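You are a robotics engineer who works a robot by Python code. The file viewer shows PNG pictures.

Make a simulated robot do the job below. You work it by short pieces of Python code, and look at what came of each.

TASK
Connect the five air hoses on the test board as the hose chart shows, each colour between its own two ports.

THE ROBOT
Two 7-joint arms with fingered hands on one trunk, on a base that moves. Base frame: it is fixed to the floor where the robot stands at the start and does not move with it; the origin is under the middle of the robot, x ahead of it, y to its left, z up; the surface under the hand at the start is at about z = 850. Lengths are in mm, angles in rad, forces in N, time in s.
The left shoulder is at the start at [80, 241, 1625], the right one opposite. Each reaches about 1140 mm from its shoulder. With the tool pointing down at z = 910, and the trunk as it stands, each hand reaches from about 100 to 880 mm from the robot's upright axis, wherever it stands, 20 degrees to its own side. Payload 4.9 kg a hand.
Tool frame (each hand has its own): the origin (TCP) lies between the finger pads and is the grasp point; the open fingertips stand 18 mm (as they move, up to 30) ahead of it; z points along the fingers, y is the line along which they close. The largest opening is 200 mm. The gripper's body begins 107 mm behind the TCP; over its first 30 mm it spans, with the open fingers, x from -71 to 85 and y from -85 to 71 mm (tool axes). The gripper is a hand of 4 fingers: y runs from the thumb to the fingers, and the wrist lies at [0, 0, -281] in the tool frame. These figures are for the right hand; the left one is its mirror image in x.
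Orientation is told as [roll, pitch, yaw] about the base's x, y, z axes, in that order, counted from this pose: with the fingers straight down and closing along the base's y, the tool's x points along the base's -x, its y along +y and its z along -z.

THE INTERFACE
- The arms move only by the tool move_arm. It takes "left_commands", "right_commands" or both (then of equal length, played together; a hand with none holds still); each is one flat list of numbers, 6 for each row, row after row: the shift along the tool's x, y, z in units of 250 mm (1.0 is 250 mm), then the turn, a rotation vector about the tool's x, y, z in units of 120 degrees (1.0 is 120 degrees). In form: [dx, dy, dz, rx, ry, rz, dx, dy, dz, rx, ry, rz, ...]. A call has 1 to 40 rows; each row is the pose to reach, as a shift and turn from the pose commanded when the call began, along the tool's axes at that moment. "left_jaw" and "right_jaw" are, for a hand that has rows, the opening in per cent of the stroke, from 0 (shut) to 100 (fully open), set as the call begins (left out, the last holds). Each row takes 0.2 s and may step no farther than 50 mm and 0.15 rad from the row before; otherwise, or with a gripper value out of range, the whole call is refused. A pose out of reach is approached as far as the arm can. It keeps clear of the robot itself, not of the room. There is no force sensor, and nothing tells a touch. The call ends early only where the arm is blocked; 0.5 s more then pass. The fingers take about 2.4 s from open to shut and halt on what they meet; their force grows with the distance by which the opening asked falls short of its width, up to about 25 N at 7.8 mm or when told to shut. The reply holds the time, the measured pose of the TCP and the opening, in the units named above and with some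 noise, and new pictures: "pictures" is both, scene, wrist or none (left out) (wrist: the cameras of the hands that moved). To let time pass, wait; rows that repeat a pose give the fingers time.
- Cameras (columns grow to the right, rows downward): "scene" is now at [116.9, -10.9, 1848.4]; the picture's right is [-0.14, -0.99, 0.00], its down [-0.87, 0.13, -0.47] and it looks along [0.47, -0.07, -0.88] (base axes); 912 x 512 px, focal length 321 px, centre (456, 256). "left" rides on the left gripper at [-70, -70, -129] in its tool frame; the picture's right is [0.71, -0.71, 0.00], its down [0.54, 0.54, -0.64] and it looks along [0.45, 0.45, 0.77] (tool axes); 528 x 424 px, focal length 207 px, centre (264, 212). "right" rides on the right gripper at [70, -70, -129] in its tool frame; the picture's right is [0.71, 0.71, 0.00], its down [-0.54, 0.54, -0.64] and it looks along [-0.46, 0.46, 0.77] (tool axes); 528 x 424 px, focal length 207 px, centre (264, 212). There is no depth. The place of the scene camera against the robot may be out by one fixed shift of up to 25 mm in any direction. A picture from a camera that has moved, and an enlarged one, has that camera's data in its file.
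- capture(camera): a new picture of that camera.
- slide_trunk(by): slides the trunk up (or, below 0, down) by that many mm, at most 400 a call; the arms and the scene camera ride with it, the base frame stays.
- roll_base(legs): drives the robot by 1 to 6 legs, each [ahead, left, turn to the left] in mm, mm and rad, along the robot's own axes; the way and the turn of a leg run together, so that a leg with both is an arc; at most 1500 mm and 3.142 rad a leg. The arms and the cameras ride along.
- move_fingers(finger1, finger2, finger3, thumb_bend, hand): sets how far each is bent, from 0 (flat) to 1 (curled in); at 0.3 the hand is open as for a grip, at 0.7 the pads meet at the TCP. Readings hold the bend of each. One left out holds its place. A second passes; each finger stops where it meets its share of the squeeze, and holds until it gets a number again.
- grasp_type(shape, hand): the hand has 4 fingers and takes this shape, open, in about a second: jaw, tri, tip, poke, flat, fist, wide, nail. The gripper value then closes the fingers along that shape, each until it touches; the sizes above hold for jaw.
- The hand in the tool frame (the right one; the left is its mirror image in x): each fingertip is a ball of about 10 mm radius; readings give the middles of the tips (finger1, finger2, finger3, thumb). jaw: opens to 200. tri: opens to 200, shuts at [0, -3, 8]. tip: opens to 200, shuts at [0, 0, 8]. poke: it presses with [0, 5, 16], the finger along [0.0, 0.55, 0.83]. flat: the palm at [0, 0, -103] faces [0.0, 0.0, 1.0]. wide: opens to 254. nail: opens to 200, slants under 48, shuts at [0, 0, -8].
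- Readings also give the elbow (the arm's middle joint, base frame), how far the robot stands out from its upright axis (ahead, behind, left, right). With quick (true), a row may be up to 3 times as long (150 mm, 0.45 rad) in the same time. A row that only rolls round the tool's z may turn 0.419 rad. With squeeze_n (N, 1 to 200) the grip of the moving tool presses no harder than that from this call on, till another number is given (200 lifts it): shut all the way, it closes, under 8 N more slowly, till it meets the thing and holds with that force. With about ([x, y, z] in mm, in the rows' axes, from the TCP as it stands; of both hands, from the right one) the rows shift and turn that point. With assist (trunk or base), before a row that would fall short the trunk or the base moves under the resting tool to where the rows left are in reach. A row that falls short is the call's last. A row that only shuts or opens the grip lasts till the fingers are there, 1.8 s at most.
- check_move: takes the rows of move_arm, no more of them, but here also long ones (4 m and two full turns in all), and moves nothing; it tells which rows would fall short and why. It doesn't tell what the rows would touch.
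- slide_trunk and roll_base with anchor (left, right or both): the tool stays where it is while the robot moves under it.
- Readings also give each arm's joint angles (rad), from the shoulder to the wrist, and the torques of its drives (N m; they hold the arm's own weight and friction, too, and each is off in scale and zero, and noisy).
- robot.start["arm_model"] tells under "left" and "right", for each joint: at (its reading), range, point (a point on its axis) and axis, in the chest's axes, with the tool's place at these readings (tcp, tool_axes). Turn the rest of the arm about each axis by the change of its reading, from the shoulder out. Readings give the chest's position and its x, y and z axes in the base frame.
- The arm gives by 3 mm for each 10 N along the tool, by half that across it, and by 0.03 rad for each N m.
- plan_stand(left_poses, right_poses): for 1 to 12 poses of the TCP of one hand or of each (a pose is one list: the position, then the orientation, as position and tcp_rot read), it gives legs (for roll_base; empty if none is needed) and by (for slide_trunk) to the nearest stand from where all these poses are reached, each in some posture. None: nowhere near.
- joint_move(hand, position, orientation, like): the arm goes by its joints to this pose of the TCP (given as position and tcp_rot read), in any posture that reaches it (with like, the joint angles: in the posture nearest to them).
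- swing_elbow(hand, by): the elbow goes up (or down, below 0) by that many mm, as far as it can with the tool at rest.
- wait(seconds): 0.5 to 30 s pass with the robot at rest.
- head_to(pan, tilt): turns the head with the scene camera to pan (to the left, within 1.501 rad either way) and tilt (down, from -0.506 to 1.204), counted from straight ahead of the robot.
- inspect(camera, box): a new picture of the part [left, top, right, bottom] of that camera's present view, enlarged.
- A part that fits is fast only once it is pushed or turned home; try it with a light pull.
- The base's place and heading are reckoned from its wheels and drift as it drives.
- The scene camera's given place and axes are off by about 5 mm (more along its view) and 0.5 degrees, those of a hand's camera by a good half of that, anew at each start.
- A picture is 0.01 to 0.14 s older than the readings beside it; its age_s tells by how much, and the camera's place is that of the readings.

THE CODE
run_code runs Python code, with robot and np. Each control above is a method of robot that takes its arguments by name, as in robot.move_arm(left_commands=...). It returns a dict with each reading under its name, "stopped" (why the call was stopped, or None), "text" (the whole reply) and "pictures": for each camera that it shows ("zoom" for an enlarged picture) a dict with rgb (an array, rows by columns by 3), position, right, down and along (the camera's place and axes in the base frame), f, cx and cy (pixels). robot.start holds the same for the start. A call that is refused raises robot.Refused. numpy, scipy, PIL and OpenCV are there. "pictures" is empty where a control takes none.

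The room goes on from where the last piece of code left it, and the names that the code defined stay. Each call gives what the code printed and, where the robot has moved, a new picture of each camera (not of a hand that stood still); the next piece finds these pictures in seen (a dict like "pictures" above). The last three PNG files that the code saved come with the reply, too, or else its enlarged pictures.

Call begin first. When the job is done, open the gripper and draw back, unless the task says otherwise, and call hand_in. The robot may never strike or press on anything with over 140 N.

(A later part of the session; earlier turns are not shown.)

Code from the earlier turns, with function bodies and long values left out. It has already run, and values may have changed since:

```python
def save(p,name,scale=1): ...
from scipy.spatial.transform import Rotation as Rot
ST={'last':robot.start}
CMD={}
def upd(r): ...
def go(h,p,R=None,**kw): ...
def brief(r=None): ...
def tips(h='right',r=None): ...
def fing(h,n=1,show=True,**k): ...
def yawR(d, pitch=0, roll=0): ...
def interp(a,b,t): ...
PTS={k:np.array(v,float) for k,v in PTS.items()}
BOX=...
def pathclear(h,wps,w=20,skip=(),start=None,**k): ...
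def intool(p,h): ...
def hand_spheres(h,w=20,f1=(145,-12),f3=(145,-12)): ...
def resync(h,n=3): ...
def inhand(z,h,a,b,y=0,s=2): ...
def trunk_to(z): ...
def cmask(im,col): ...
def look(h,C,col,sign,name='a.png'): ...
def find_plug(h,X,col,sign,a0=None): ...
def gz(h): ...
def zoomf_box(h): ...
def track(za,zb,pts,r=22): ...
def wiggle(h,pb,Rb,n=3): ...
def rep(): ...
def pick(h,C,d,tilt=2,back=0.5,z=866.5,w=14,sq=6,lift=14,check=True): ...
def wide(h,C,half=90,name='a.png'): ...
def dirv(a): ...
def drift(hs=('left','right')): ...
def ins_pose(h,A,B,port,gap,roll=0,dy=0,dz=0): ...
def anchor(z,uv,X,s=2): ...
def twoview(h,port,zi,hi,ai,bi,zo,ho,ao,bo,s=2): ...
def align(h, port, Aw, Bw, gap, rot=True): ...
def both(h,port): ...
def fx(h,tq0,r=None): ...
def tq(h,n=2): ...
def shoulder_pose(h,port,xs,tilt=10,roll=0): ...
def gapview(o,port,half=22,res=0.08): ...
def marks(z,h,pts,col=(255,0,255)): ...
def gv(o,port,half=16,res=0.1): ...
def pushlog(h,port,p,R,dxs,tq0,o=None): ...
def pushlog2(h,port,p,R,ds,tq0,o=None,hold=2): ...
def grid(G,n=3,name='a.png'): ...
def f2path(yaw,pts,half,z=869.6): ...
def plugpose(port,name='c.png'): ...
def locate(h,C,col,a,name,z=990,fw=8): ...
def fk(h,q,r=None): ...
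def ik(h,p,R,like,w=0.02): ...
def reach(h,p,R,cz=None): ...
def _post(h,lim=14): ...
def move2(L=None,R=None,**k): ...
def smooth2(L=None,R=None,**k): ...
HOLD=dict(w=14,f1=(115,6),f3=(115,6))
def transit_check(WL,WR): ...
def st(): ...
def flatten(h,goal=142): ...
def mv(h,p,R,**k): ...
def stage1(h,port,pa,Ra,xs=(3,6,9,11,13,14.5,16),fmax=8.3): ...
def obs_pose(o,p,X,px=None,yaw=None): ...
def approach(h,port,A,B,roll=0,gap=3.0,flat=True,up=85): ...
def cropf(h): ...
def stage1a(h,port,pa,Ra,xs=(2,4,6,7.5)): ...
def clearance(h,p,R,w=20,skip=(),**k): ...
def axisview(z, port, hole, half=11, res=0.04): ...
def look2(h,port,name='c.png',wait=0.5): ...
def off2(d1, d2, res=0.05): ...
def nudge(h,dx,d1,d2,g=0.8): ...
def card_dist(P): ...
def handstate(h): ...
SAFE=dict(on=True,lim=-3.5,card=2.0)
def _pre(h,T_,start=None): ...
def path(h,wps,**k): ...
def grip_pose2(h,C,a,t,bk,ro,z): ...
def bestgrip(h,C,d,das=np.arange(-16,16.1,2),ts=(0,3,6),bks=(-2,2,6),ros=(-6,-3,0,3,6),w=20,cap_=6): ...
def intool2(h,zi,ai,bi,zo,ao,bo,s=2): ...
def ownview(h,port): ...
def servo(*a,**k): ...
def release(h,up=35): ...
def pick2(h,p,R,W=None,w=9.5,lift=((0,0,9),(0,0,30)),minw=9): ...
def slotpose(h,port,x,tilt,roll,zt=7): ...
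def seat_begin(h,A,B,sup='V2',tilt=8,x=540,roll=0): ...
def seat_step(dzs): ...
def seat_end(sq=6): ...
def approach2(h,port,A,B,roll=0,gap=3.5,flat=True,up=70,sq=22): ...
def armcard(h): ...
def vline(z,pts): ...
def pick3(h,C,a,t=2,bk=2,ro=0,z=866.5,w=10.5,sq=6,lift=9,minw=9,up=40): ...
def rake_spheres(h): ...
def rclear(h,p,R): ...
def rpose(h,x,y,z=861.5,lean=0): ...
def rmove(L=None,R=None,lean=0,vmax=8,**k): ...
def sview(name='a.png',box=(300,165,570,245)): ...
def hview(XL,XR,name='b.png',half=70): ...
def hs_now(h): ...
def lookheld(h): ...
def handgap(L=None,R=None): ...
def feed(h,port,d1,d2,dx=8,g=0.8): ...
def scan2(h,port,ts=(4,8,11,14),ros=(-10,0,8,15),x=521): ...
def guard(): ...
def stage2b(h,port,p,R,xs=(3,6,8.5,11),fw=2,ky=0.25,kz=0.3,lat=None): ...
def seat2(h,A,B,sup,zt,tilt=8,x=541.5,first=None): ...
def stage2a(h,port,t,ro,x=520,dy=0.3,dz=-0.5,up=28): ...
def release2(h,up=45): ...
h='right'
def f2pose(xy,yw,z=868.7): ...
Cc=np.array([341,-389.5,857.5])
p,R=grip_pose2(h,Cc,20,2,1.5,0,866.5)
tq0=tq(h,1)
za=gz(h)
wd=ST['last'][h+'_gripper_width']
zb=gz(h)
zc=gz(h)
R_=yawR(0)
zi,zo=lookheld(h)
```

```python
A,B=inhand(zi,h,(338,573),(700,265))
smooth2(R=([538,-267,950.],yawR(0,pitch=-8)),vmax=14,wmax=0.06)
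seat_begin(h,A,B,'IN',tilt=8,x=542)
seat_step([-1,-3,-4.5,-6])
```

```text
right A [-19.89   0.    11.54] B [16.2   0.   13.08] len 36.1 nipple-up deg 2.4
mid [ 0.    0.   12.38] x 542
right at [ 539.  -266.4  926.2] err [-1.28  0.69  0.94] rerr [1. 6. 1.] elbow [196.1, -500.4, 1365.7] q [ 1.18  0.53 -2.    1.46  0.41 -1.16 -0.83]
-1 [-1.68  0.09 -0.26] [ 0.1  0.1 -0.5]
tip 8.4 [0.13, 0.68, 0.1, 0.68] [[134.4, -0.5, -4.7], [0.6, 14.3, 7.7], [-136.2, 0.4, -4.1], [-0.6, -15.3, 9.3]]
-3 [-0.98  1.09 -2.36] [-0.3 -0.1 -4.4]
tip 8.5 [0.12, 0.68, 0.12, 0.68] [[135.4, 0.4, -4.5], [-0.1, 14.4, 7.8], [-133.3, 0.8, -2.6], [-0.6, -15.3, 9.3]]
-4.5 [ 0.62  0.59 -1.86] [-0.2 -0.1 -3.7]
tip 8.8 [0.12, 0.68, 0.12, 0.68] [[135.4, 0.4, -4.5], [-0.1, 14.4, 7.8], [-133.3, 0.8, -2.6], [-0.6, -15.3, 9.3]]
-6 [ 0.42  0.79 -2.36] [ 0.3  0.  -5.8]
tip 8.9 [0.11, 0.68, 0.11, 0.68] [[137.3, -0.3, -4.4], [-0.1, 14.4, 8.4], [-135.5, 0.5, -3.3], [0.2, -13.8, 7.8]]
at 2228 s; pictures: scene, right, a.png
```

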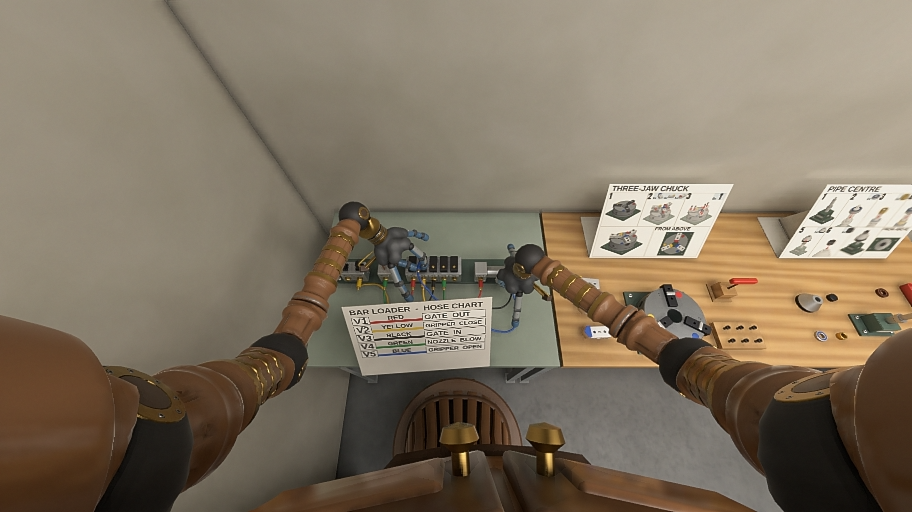

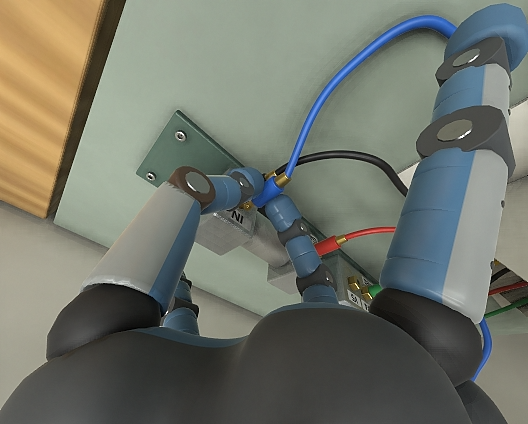

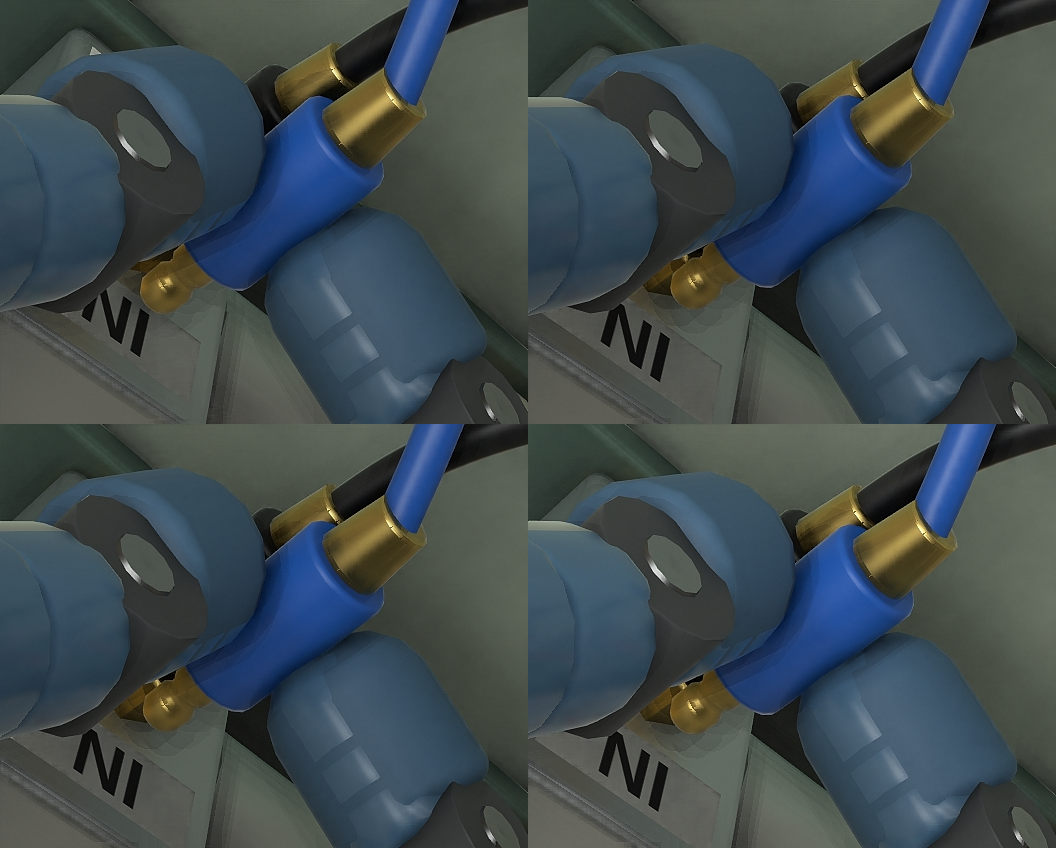

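```python
seat_step([-7.5,-9,-10.5])
```

```text
-7.5 [-2.38  0.69 -4.16] [-0.5  0.6 -7.6]
tip 10.6 [0.12, 0.68, 0.11, 0.68] [[135.3, 0.2, -5.4], [-0.1, 14.4, 8.4], [-135.5, 0.5, -3.3], [0.2, -13.8, 7.8]]
-9 [-1.68  1.89 -4.86] [ 0.5 -0.2 -8.1]
tip 10.6 [0.12, 0.68, 0.11, 0.68] [[135.3, 0.2, -5.4], [0.8, 15.9, 8.3], [-135.5, 0.5, -3.3], [0.2, -13.8, 7.8]]
-10.5 [-0.08  0.29 -9.46] [ 0.8 -0.3 -1.8]
tip 10.6 [0.12, 0.67, 0.11, 0.68] [[135.3, 0.2, -5.4], [0.8, 15.9, 8.3], [-135.5, 0.5, -3.3], [0.2, -13.8, 7.8]]
at 2232 s; pictures: scene, right, a.png
```

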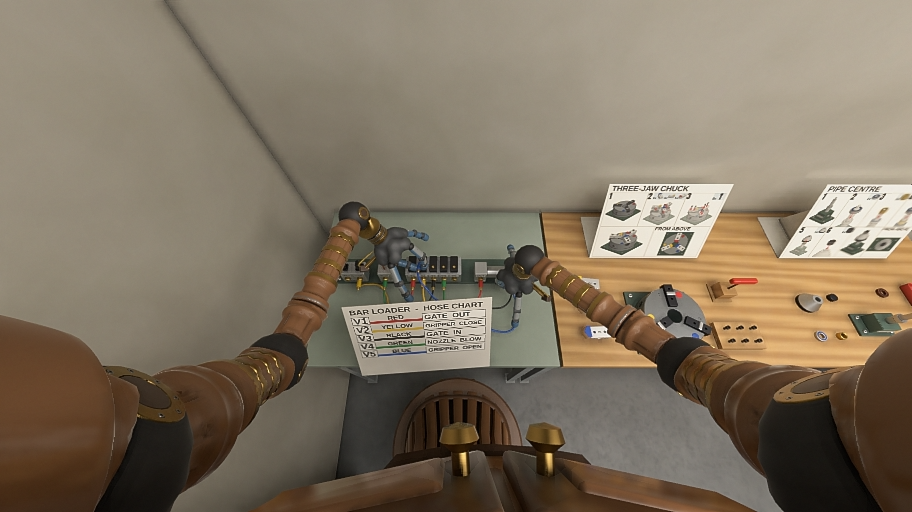

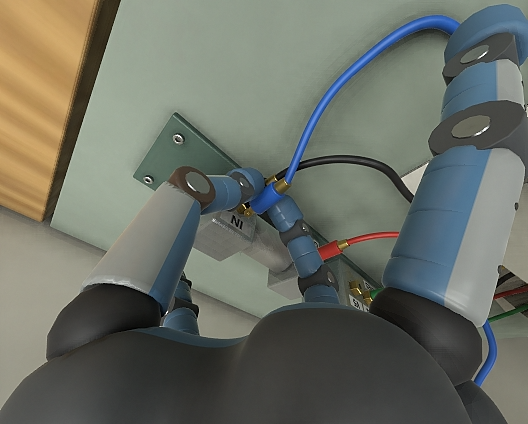

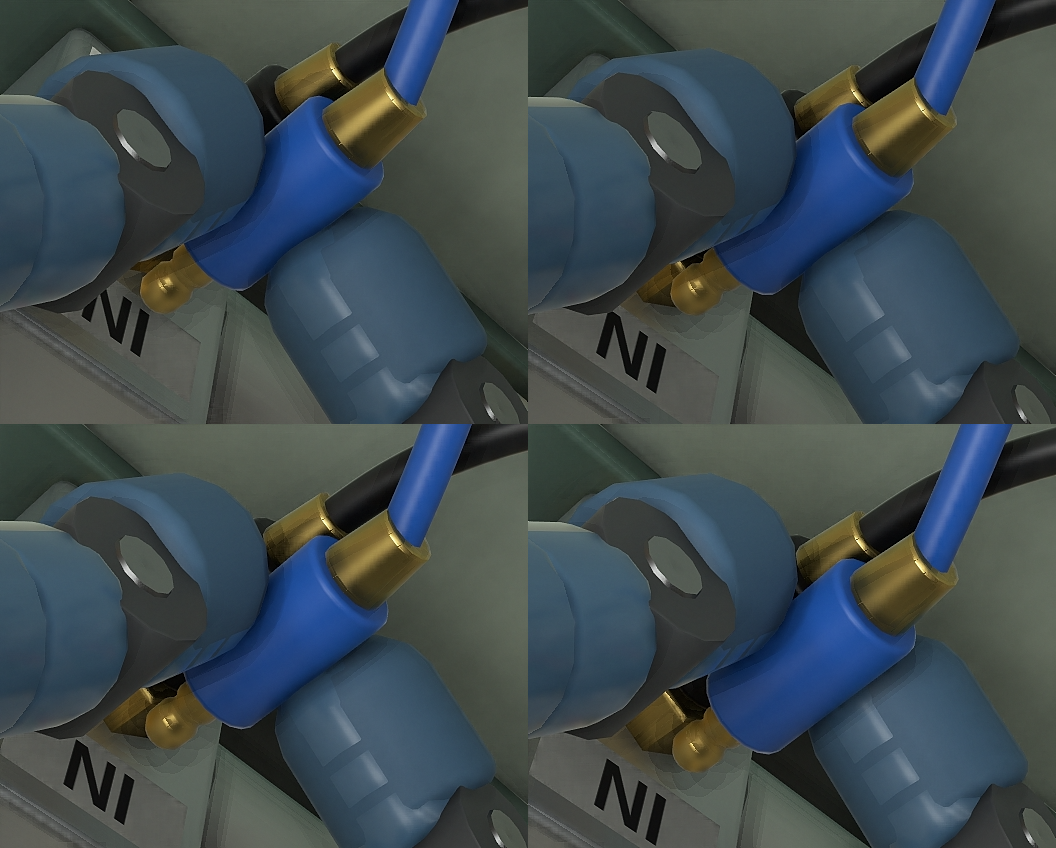

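```python
zi,zo=seat_end(sq=8)
```

```text
tip 8.9 [0.26, 0.69, 0.16, 0.68] [[116.0, -0.6, 6.0], [1.2, 13.8, 8.4], [-129.4, -0.4, 1.0], [0.2, -13.8, 7.8]]
at 2234 s; pictures: scene, right, a.png, b.png
```

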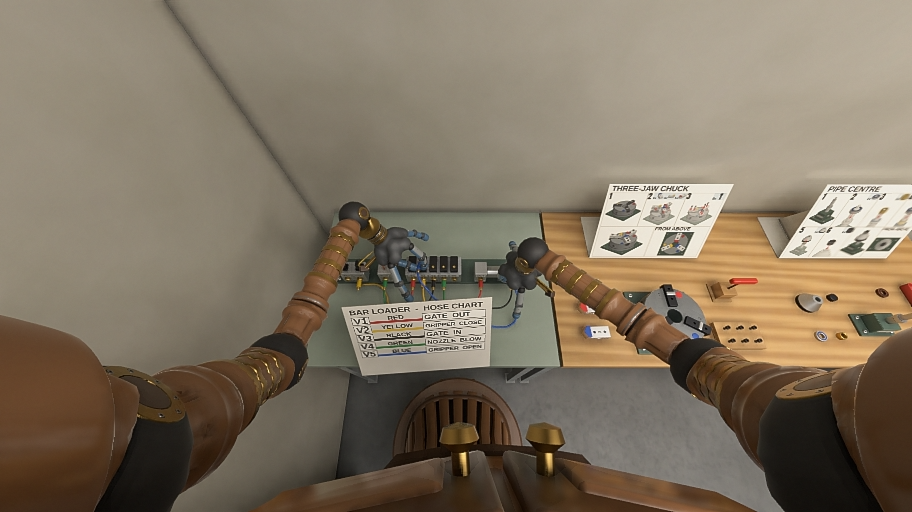

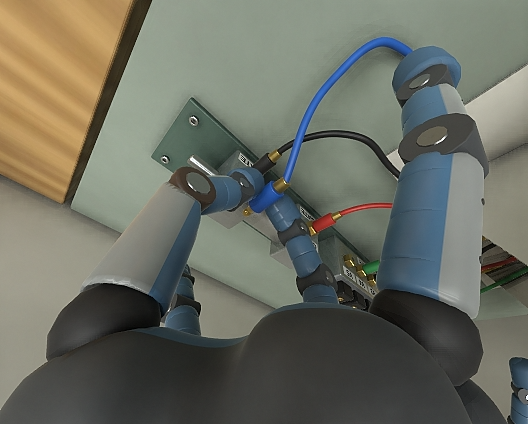

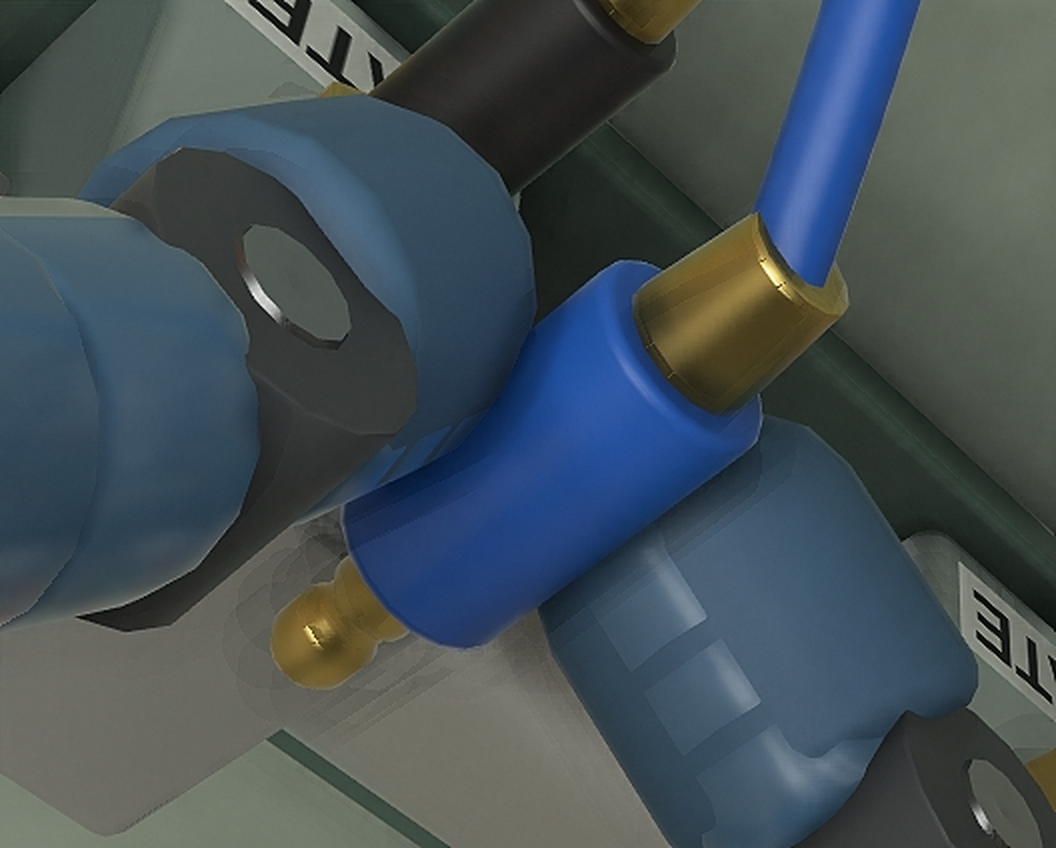

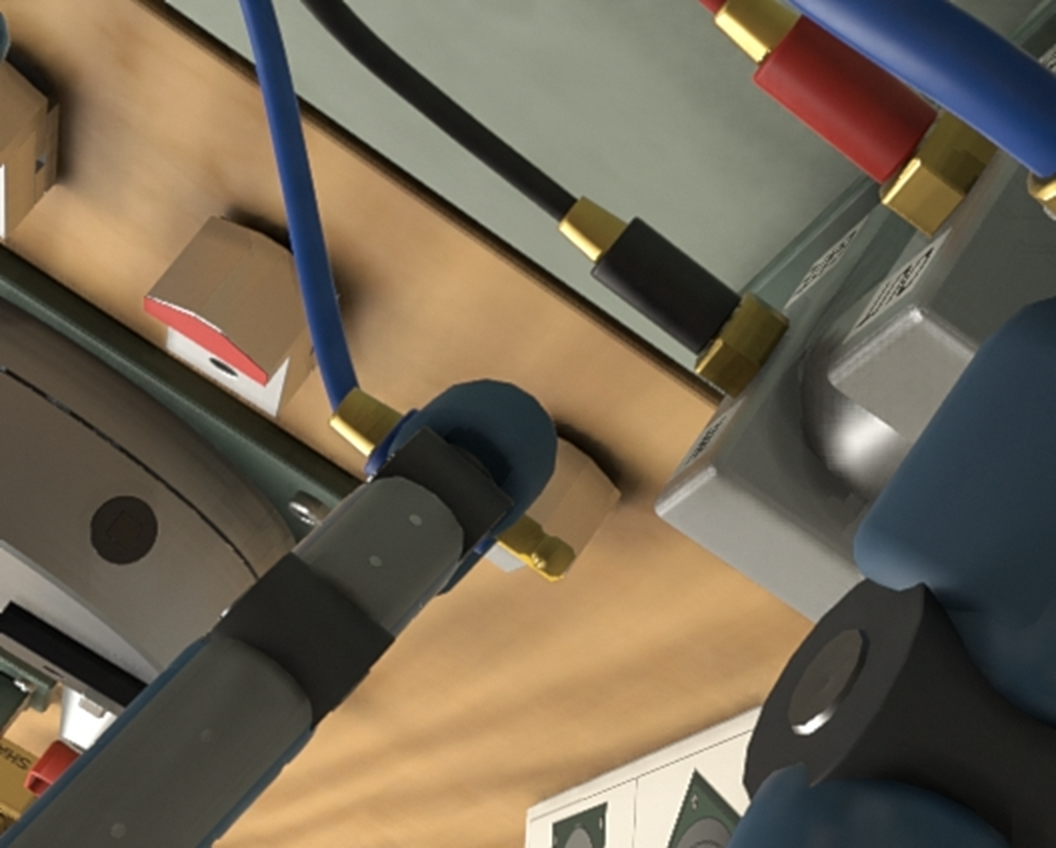

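```python
A,B=inhand(zi,h,(322,638),(690,352))
A2,B2=intool2(h,zi,(322,638),(690,352),zo,(553,557),(385,442))
for ro in (0,4,8,12):
    p,R=ins_pose(h,A,B,'V5',3.5,roll=ro)
    print(ro,p,'flat',pathclear(h,[(p,R),(p+[8,0,0],R)],10,f1=(115,6),start=(p+[0,0,50],R)), 'crept',pathclear(h,[(p,R),(p+[8,0,0],R)],10,f1=(115,6),f3=(115,6),start=(p+[0,0,50],R))[:2], 'open',pathclear(h,[(p+[8,0,0],R)],20,start=(p+[8,0,30],R))[:3])
```

```text
right A [-21.     0.     5.02] B [14.71  0.    4.07] len 35.7 nipple-up deg -1.5
A [-20.02  -0.95   3.12] [0.3, 0.3] B [16.47 -2.58 -0.88] [0.3, 0.3] 36.750796659077835
0 [534.02 -61.12 900.46] flat [(-7.6, 'plugV4', 'f2'), (0.2, 'coil', 'f3'), (9.1, 'card', 'f1'), (9.2, 'hexV4', 'f2')] crept [(-11.1, 'man', 'f3'), (-10.5, 'coil', 'f3')] open [(-8.1, 'plugV4', 'f2'), (5.6, 'coil', 'f3'), (8.6, 'card', 'f1')]
4 [534.02 -61.43 900.45] flat [(-5.6, 'plugV4', 'f2'), (0.0, 'coil', 'f3'), (6.6, 'card', 'f1'), (9.4, 'hexV4', 'f2')] crept [(-11.1, 'man', 'f3'), (-10.5, 'coil', 'f3')] open [(-7.4, 'plugV4', 'f2'), (5.0, 'card', 'f1'), (5.5, 'coil', 'f3')]
8 [534.02 -61.74 900.42] flat [(-3.5, 'plugV4', 'f2'), (-0.3, 'coil', 'f3'), (3.8, 'card', 'f1'), (9.7, 'hexV5', 'th')] crept [(-11.1, 'man', 'f3'), (-10.5, 'coil', 'f3')] open [(-6.9, 'plugV4', 'f2'), (1.5, 'card', 'f1'), (5.1, 'coil', 'f3')]
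12 [534.02 -62.05 900.37] flat [(-1.5, 'plugV4', 'f2'), (-0.9, 'coil', 'f3'), (1.1, 'card', 'f1'), (9.7, 'hexV5', 'th')] crept [(-11.1, 'man', 'f3'), (-10.5, 'coil', 'f3')] open [(-6.2, 'plugV4', 'f2'), (-1.9, 'card', 'f1'), (4.4, 'coil', 'f3')]
at 2234 s; pictures: none, as the robot has not moved
```

```python
def cylclear(h,p,R,port,w=10,**k):
    S,nm=hand_spheres(h,w,**k); P=np.array(p)+S[:,:3]@R.T
    d=np.hypot(np.maximum(np.hypot(P[:,1]-PTS[port][1],P[:,2]-896)-7.5,0),np.maximum(np.maximum(535-P[:,0],P[:,0]-562),0))-S[:,3]; i=d.argmin(); return round(float(d[i]),1),str(nm[i])
def tiltpose(p,R,A,t,yw=0):
    dR=Rot.from_euler('z',np.radians(yw)).as_matrix()@Rot.from_euler('y',np.radians(-t)).as_matrix(); Aw=p+R@A; return Aw+dR@(p-Aw),dR@R
for ro in (6,9,12,15):
  for t in (0,3):
    p,R=ins_pose(h,A,B,'V5',3.5,roll=ro); p,R=tiltpose(p,R,A,t)
    print(ro,t,cylclear(h,p+[6,0,0],R,'V4',f1=(115,6)),cylclear(h,p+[8,0,0],R,'V4',20),pathclear(h,[(p,R),(p+[8,0,0],R)],10,skip=('plugV4',),f1=(115,6),start=(p+[0,0,50],R))[:2],pathclear(h,[(p+[8,0,0],R)],20,skip=('plugV4',),start=(p+[8,0,30],R))[:2])
S,nm=hand_spheres(h,10); print(np.round(S[np.array(nm)=='f2'],1))
print(obs_pose('left',[570,205,1020],PTS['V5'])[0],CMD['left'][0], ST['last']['left_elbow'])
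```

```text
6 0 (-1.0, 'f2') (-5.1, 'f2') [(-0.1, 'coil', 'f3'), (5.2, 'card', 'f1')] [(3.3, 'card', 'f1'), (5.3, 'coil', 'f3')]
6 3 (-1.9, 'f2') (-5.6, 'f2') [(1.5, 'coil', 'f3'), (3.9, 'card', 'f1')] [(2.9, 'card', 'f1'), (6.4, 'coil', 'f3')]
9 0 (-0.2, 'f2') (-4.1, 'f2') [(-0.4, 'coil', 'f3'), (3.1, 'card', 'f1')] [(0.7, 'card', 'f1'), (4.9, 'coil', 'f3')]
9 3 (-0.6, 'f2') (-4.7, 'f2') [(1.2, 'card', 'f1'), (1.3, 'coil', 'f3')] [(0.0, 'card', 'f1'), (6.1, 'coil', 'f3')]
12 0 (0.6, 'f2') (-3.0, 'f2') [(-0.9, 'coil', 'f3'), (1.1, 'card', 'f1')] [(-1.9, 'card', 'f1'), (4.4, 'coil', 'f3')]
12 3 (0.2, 'f2') (-3.7, 'f2') [(-1.2, 'card', 'f1'), (0.9, 'coil', 'f3')] [(-2.7, 'card', 'f1'), (5.7, 'coil', 'f3')]
15 0 (1.4, 'f2') (-1.8, 'f2') [(-1.4, 'coil', 'f3'), (-1.0, 'card', 'f1')] [(-4.5, 'card', 'f1'), (3.8, 'coil', 'f3')]
15 3 (1.0, 'f2') (-2.5, 'f2') [(-3.3, 'card', 'f1'), (0.5, 'coil', 'f3')] [(-5.3, 'card', 'f1'), (5.2, 'coil', 'f3')]
[[   0.    55.  -112.    14. ]
 [   0.    55.4 -102.    13.9]
 [   0.    55.9  -92.    13.7]
 [   0.    56.3  -82.    13.6]
 [   0.    56.7  -72.    13.4]
 [   0.    57.1  -62.    13.3]
 [   0.    57.6  -52.1   13.1]
 [   0.    58.   -42.1   13. ]
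 [   0.    58.   -42.1   12. ]
 [   0.    51.9  -34.9   11.8]
 [   0.    45.7  -27.8   11.6]
 [   0.    39.6  -20.6   11.4]
 [   0.    33.4  -13.5   11.1]
 [   0.    27.3   -6.3   10.9]
 [   0.    21.1    0.8   10.7]
 [   0.    15.     8.    10.5]]
[ 570.  205. 1020.] [ 570.   60. 1005.] [207.1, 269.2, 1345.6]
at 2234 s; pictures: none, as the robot has not moved
```

```python
OL=obs_pose('left',[570,205,1020],PTS['V5'])
pV,RV=ins_pose(h,A,B,'V5',3.5,roll=10); pV,RV=tiltpose(pV,RV,A,1.5)
W1=(np.array([556,-230,1000.]),yawR(0,pitch=-4)); W2=(np.array([558,-62,1000.]),RV)
transit_check([OL],[W1,W2]); print(handgap(OL,W2), reach('left',*OL))
smooth2(R=W1,vmax=14,wmax=0.06); 
mid=interp(CMD['left'],OL,0.5)
smooth2(L=mid,R=interp(W1,W2,0.45),vmax=14,wmax=0.06)
smooth2(L=OL,R=W2,vmax=14,wmax=0.06)
tips('left'); tips('right'); brief()
```

```text
L [(21.5, 'tube2', 'th'), (27.7, 'tube', 'th'), (31.2, 'coil', 'th'), (46.2, 'jaws', 'th')]
R [(21.9, 'card', 'f1'), (27.9, 'cylI', 'f2'), (33.7, 'plugIN', 'f2'), (35.1, 'coil', 'th')]
(151.8, 'f2', 'f2') 691.7597282739279
tip 10.5 [0.26, 0.68, 0.27, 0.68] [[-115.0, -0.7, 5.8], [0.4, 14.8, 7.8], [114.6, -0.2, 5.5], [0.9, -13.9, 7.6]]
tip 8.6 [0.26, 0.68, 0.16, 0.68] [[116.0, -0.6, 6.0], [1.7, 14.6, 7.7], [-129.4, -0.4, 1.0], [0.2, -13.8, 7.8]]
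left_elbow [152.4, 275.6, 1331.1]; right_elbow [262.2, -409.4, 1356.6]; stands out [699.0, 300.0, 429.0, 420.0]; robot x, y, heading [1.8, -81.2, 0.001]; chest position [5.6, -76.0, 1758.5];
at 2242 s; pictures: scene, right, left
```

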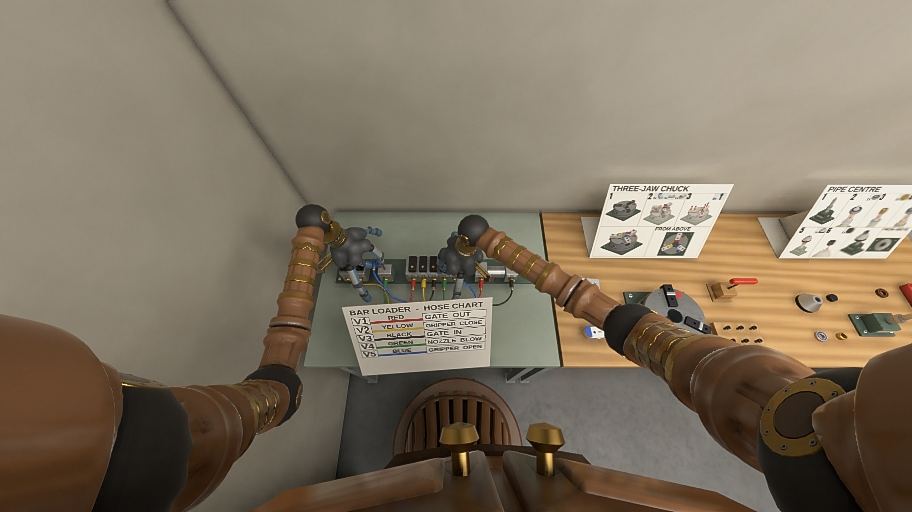

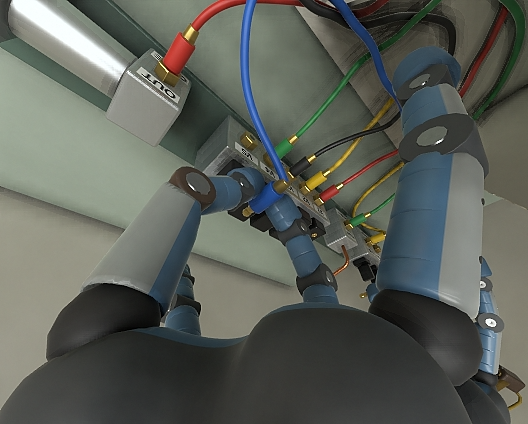

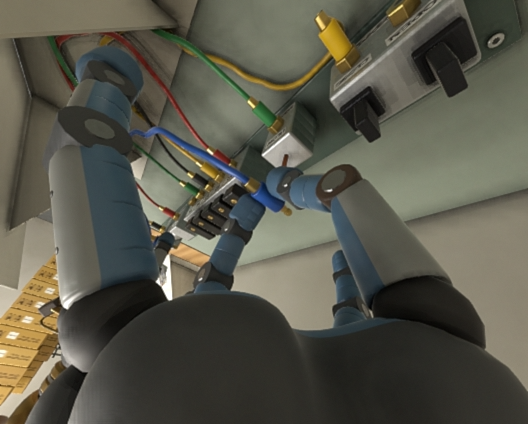

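```python
SAFE['card']=0.5; BOXV4=BOX.pop('plugV4')
p,R=pV,RV; port='V5'; up=50
print(pathclear(h,[(p+[4,0,up],R)],**HOLD))
smooth2(R=(p+[4,0,up],R),vmax=12,wmax=0.06); resync(h,2)
go(h,p+[4,0,up],R,jaw=0,squeeze_n=16,hold=2,verbose=False); tips(h)
flatten(h)
print(pathclear(h,[(p+[0,0,12],R),(p,R)],**handstate(h)))
smooth2(R=(p+[0,0,12],R),vmax=12); tq0=tq(h,1)
zi,zo=both(h,port); save(zi,'a.png',2); save(zo,'b.png',2)
```

```text
[(6.7, 'coil', 'f3'), (9.2, 'card', 'f1'), (14.6, 'man', 'f3'), (30.5, 'hexV5', 'th')]
tip 9.4 [0.25, 0.69, 0.18, 0.68] [[117.1, -0.5, 6.4], [1.7, 14.6, 7.7], [-124.4, 0.2, 2.9], [0.2, -13.8, 7.8]]
fingers 101.2 [0.26, 0.69, 0.0, 0.68] [[115.6, -0.1, 5.9], [1.7, 14.6, 7.7], [-140.3, 0.4, -10.9], [0.2, -13.8, 7.8]]
[(0.4, 'coil', 'f3'), (1.8, 'card', 'f1'), (11.6, 'man', 'f3'), (16.8, 'hexV5', 'th')]
at 2252 s; pictures: scene, right, a.png, b.png
```

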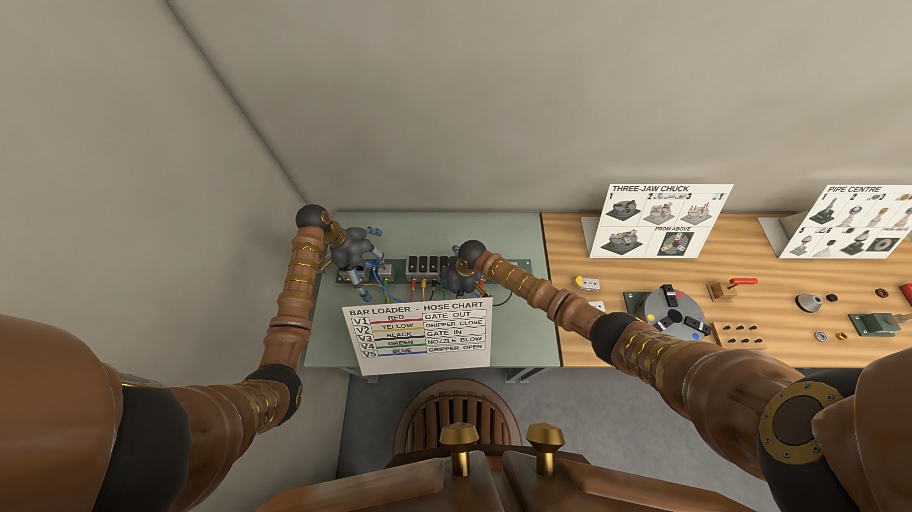

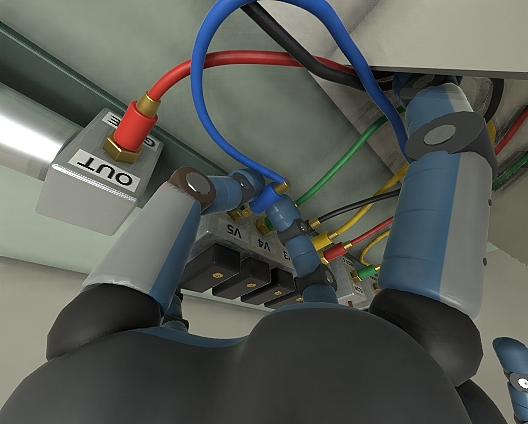

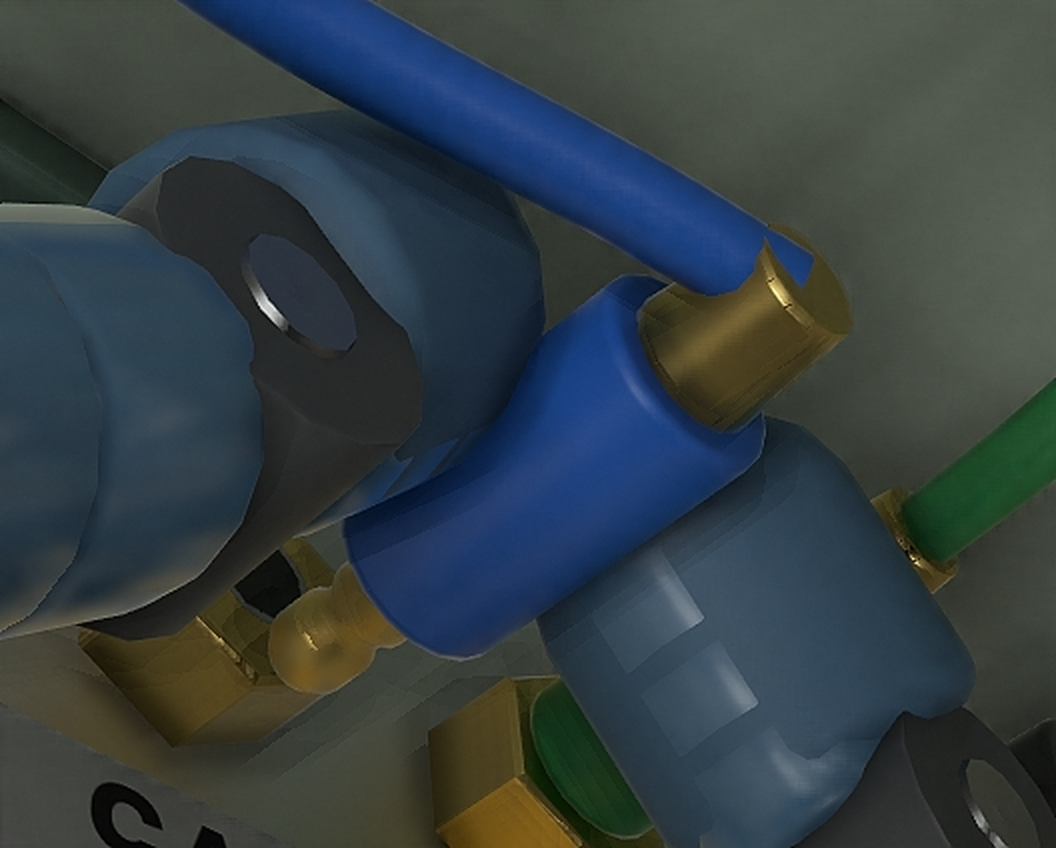

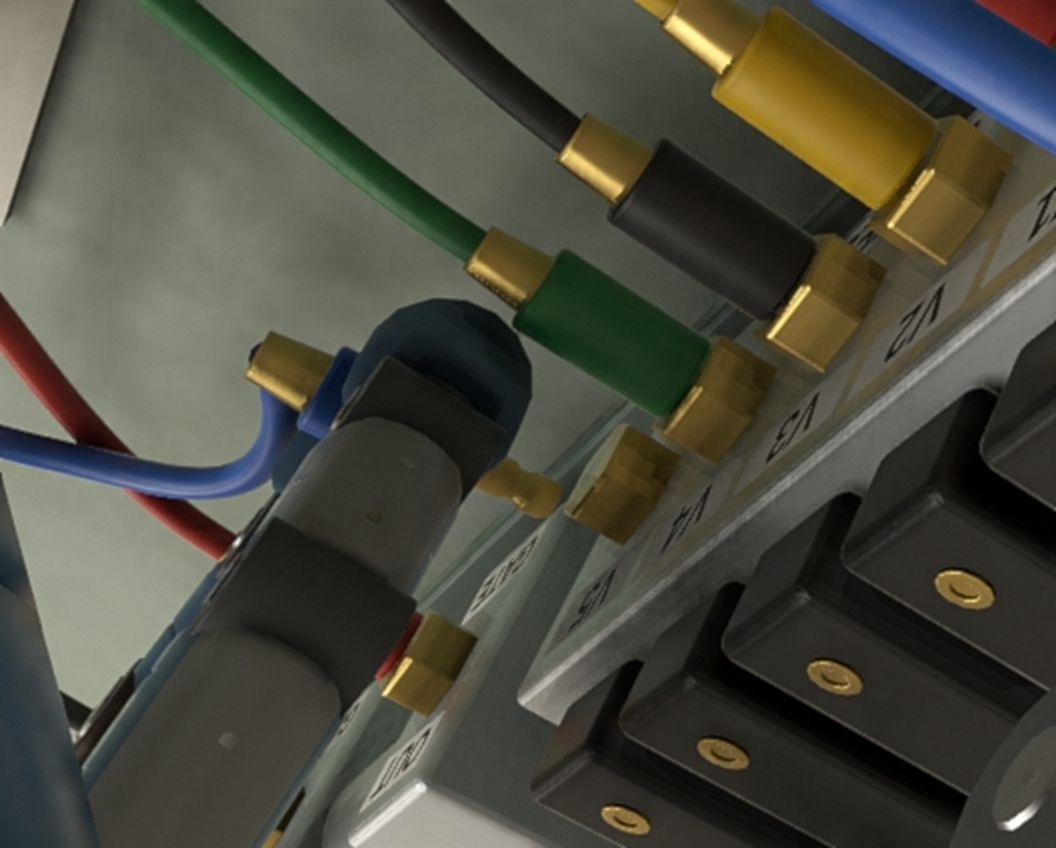

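```python
fing(h,2,finger3=0.0)
SAFE['on']=False
mv(h,p,R,step=3,hold=2); upd(robot.wait(seconds=0.5)); print(fx(h,tq0)); SAFE['on']=True
zi,zo=both(h,port); save(zi,'a.png',2); save(zo,'b.png',2); tips(h)
```

```text
fingers 101.2 [0.26, 0.69, 0.0, 0.68] [[115.6, -0.1, 5.9], [1.7, 14.6, 7.7], [-140.3, 0.4, -10.9], [-0.3, -12.8, 8.0]]
right at [534.  -61.7 899.8] err [ 0.08  0.2  -0.04] rerr [3. 2. 2.] elbow [252.7, -381.1, 1348.6] q [ 0.57  0.41 -1.56  1.2   0.52 -1.07 -0.77]
[-0.83  0.07  3.16]
fingers 101.2 [0.26, 0.69, 0.0, 0.68] [[115.6, -0.1, 5.9], [1.7, 14.6, 7.7], [-140.3, 0.4, -10.9], [-0.3, -12.8, 8.0]]
at 2256 s; pictures: scene, right, a.png, b.png
```

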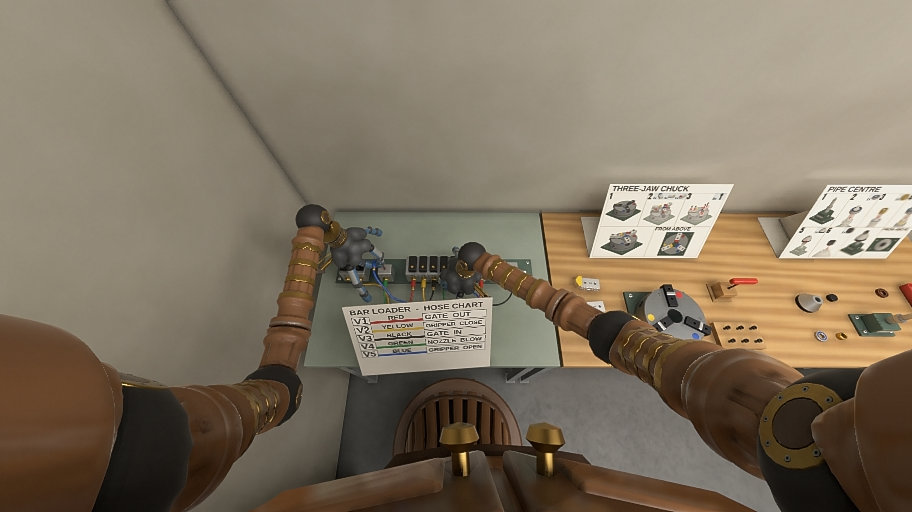

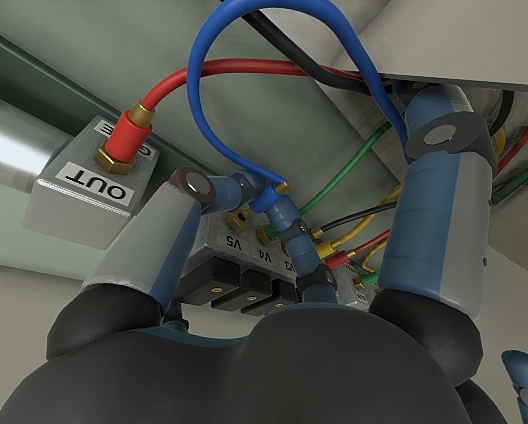

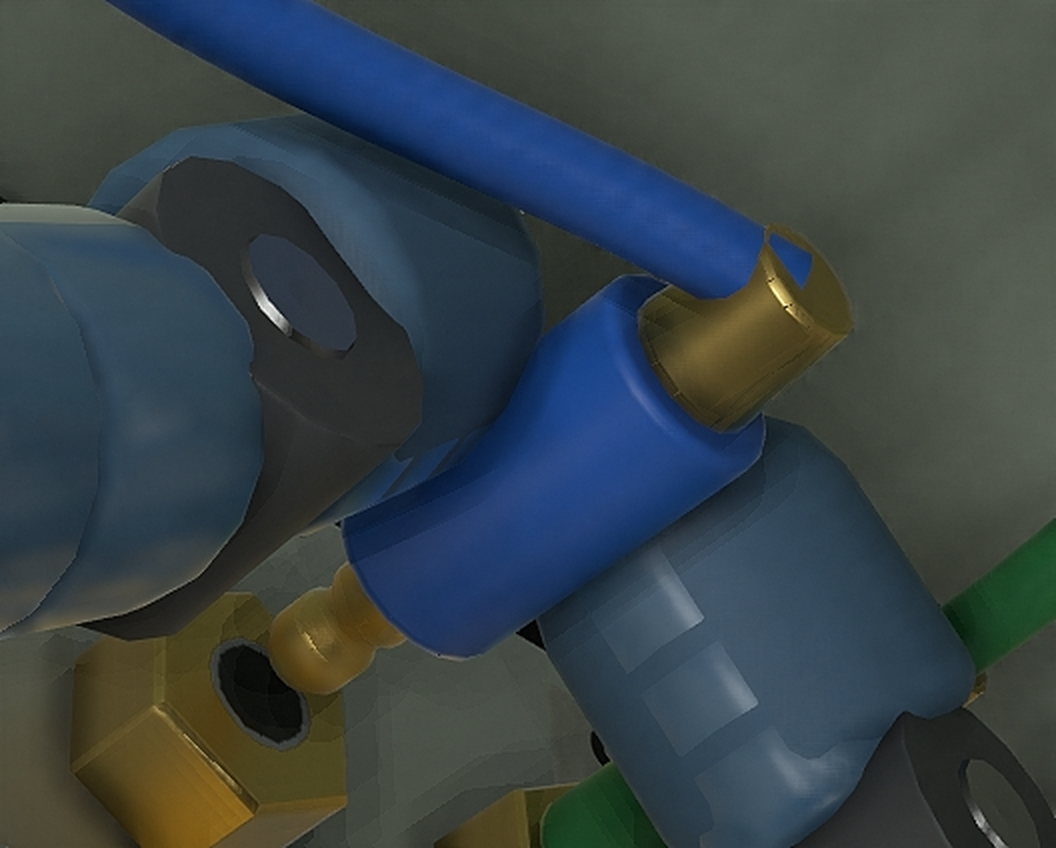

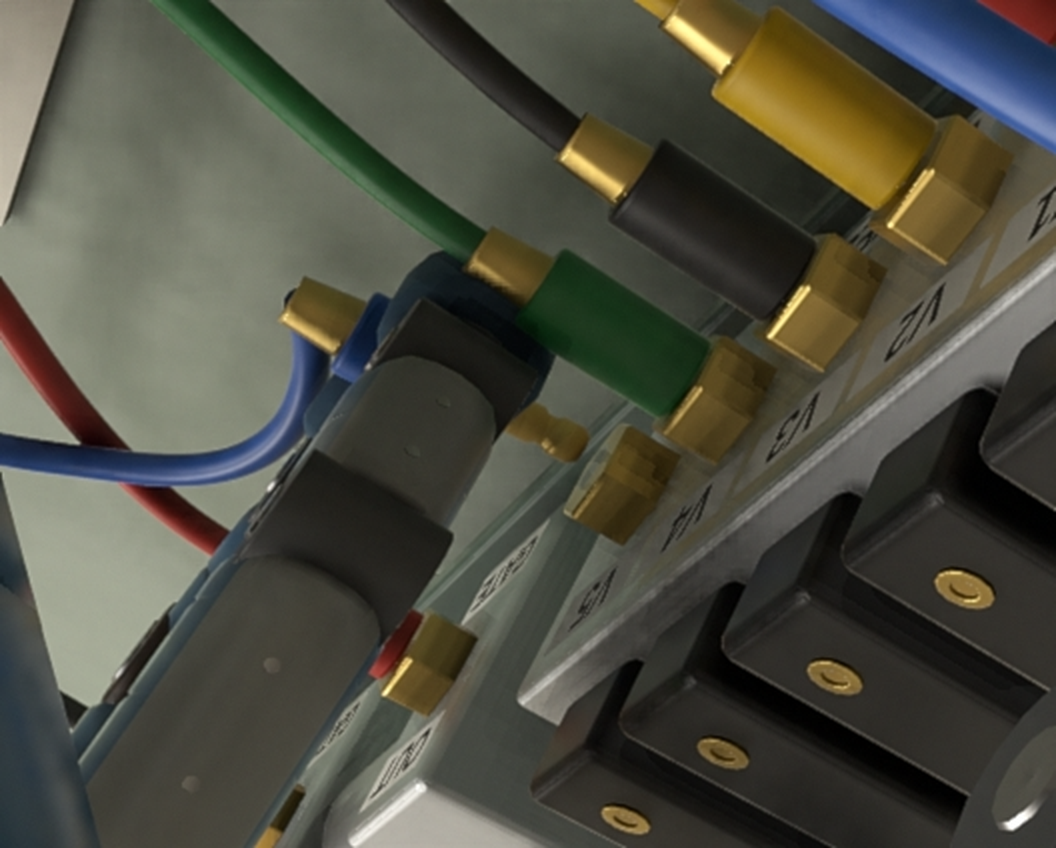

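```python
Aw,Bw=twoview(h,port,zi,(260,693),(322,642),(693,368),zo,(594,467),(565,440),(354,330))
pa,Ra_=align(h,port,Aw,Bw,2.2); print(pa-p, np.degrees(Rot.from_matrix(Ra_@R.T).as_rotvec()))
print(cylclear(h,pa+[6,0,0],Ra_,'V4',f1=(115,6)),pathclear(h,[(pa,Ra_),(pa+[8,0,0],Ra_)],10,f1=(115,6))[:3])
```

```text
A-port [-6.21  0.61 -1.23] [0.1, 0.1] B-port [-42.79  -0.55   0.46] [0.1, 0.1] len 36.6 yaw/pitch deg [ 1.81 -2.64]
in tool A [-21.62   0.58   5.67] B [14.83 -0.05  1.97]
[0.27 0.09 0.2 ] [-0.   -2.64 -1.81]
(-0.1, 'f2') [(0.4, 'coil', 'f3'), (1.8, 'card', 'f1'), (9.0, 'hexV5', 'f2')]
at 2256 s; pictures: none, as the robot has not moved
```

```python
SAFE['on']=False
go(h,pa,Ra_,step=1,rstep=0.015,hold=2); SAFE['on']=True
look2(h,port)
```

```text
right at [535.4 -62.7 899.4] err [ 1.21 -0.89 -0.65] rerr [-5.  3.  5.] w 101.3 t 2257.6
fingers 101.3 [0.26, 0.69, 0.0, 0.68] [[115.9, 0.3, 6.2], [1.7, 14.6, 7.7], [-140.3, 0.4, -10.9], [-0.3, -12.8, 8.0]]
at 2258 s; pictures: scene, c.png
```

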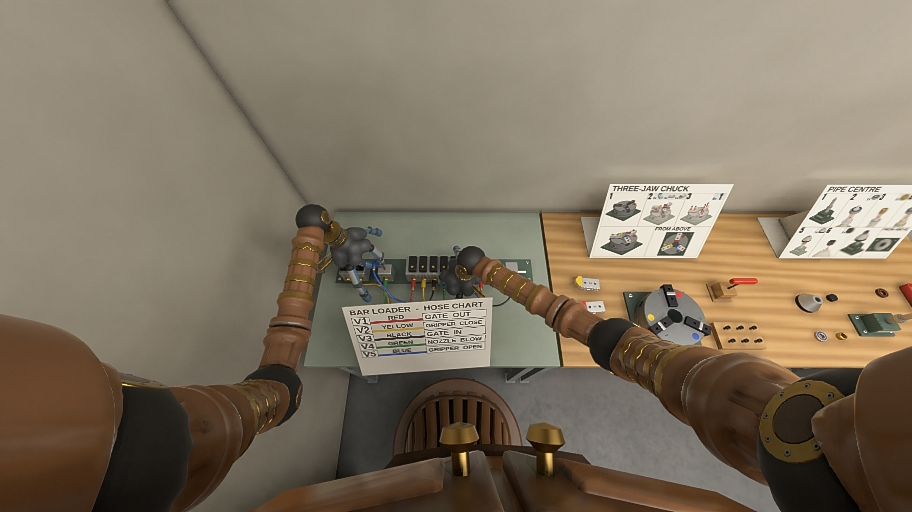

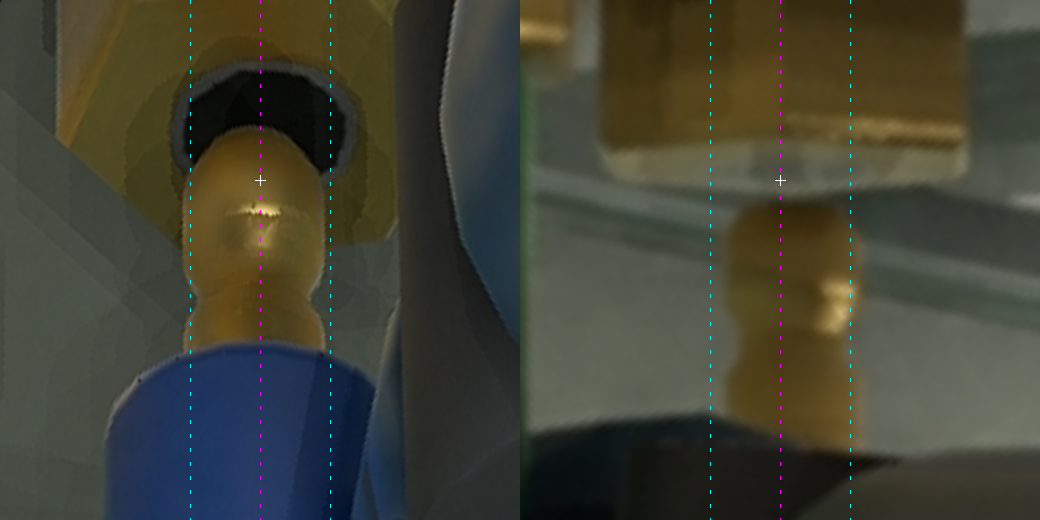

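```python
pv,Rv,tq0=feed(h,port,-12,10)
```

```text
off [0.21 0.71]
right at [541.4 -60.8 899.3] err [-0.79  1.17 -0.18] rerr [-4.  5.  5.] w 101.4 t 2261.2
[3.17 1.06 2.92]
fingers 101.4 [0.26, 0.69, 0.0, 0.68] [[115.9, 0.3, 6.2], [1.7, 14.6, 7.7], [-140.3, 0.4, -10.9], [-0.2, -14.1, 7.9]]
at 2262 s; pictures: scene, right, c.png
```

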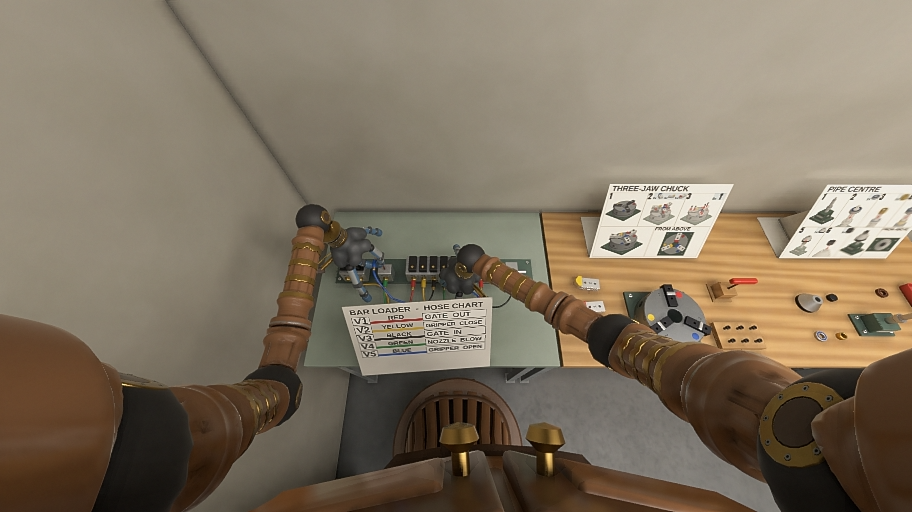

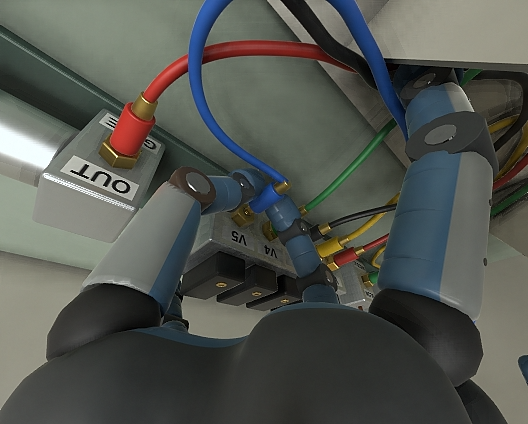

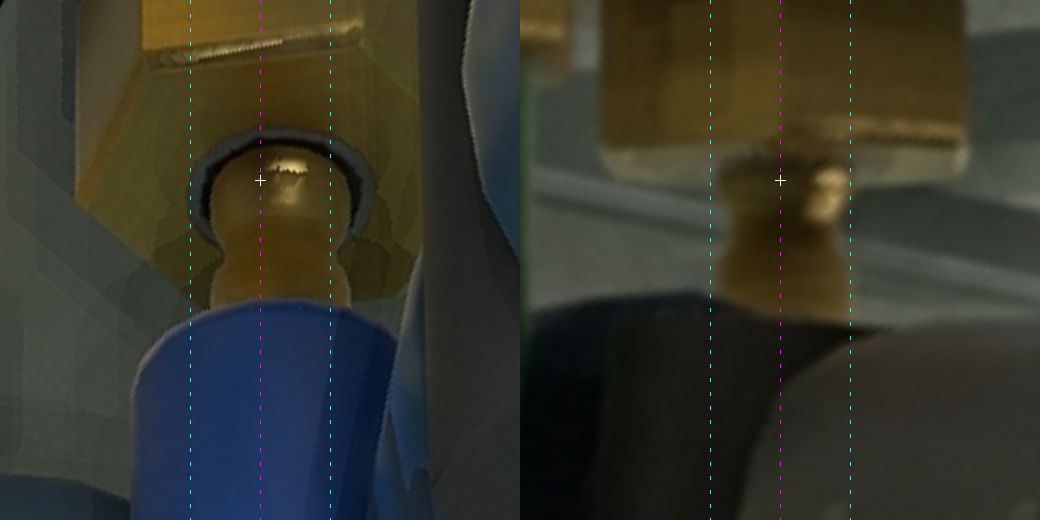

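```python
lat,out=servo(h,pv,Rv,tq0,[10,12,14,16],fmax=10,ky=0.25,kz=0.2,dead=1.5,pic=lambda: gv('left',port))
grid(out,4,'a.png'); save(gz(h),'b.png',2)
```

```text
dx 10 lat [0. 0.] trav [ 9.4 -0.  -1.2] F [5.9 0.7 0.8] tips [ 2.1 12.9  8.5] [ -0.2 -14.1   7.9] mid [543.4 -61.2 890.1]
dx 12 lat [0. 0.] trav [10.8 -1.6 -0.6] F [5.3 0.8 0.6] tips [ 2.4 13.6  7.9] [ -0.2 -14.1   7.9] mid [544.7 -62.5 891. ]
dx 14 lat [0. 0.] trav [11.7  0.4 -2.4] F [7.  1.9 0.2] tips [ 1.5 13.6  7.6] [ -0.2 -14.1   7.9] mid [546.  -60.5 889.4]
dx 16 lat [-0.5  0. ] trav [13.4  0.1 -0.7] F [8.5 2.1 0.1] tips [ 3.6 13.   6.8] [ -0.2 -14.1   7.9] mid [546.6 -61.2 891.3]
at 2271 s; pictures: scene, right, a.png, b.png
```

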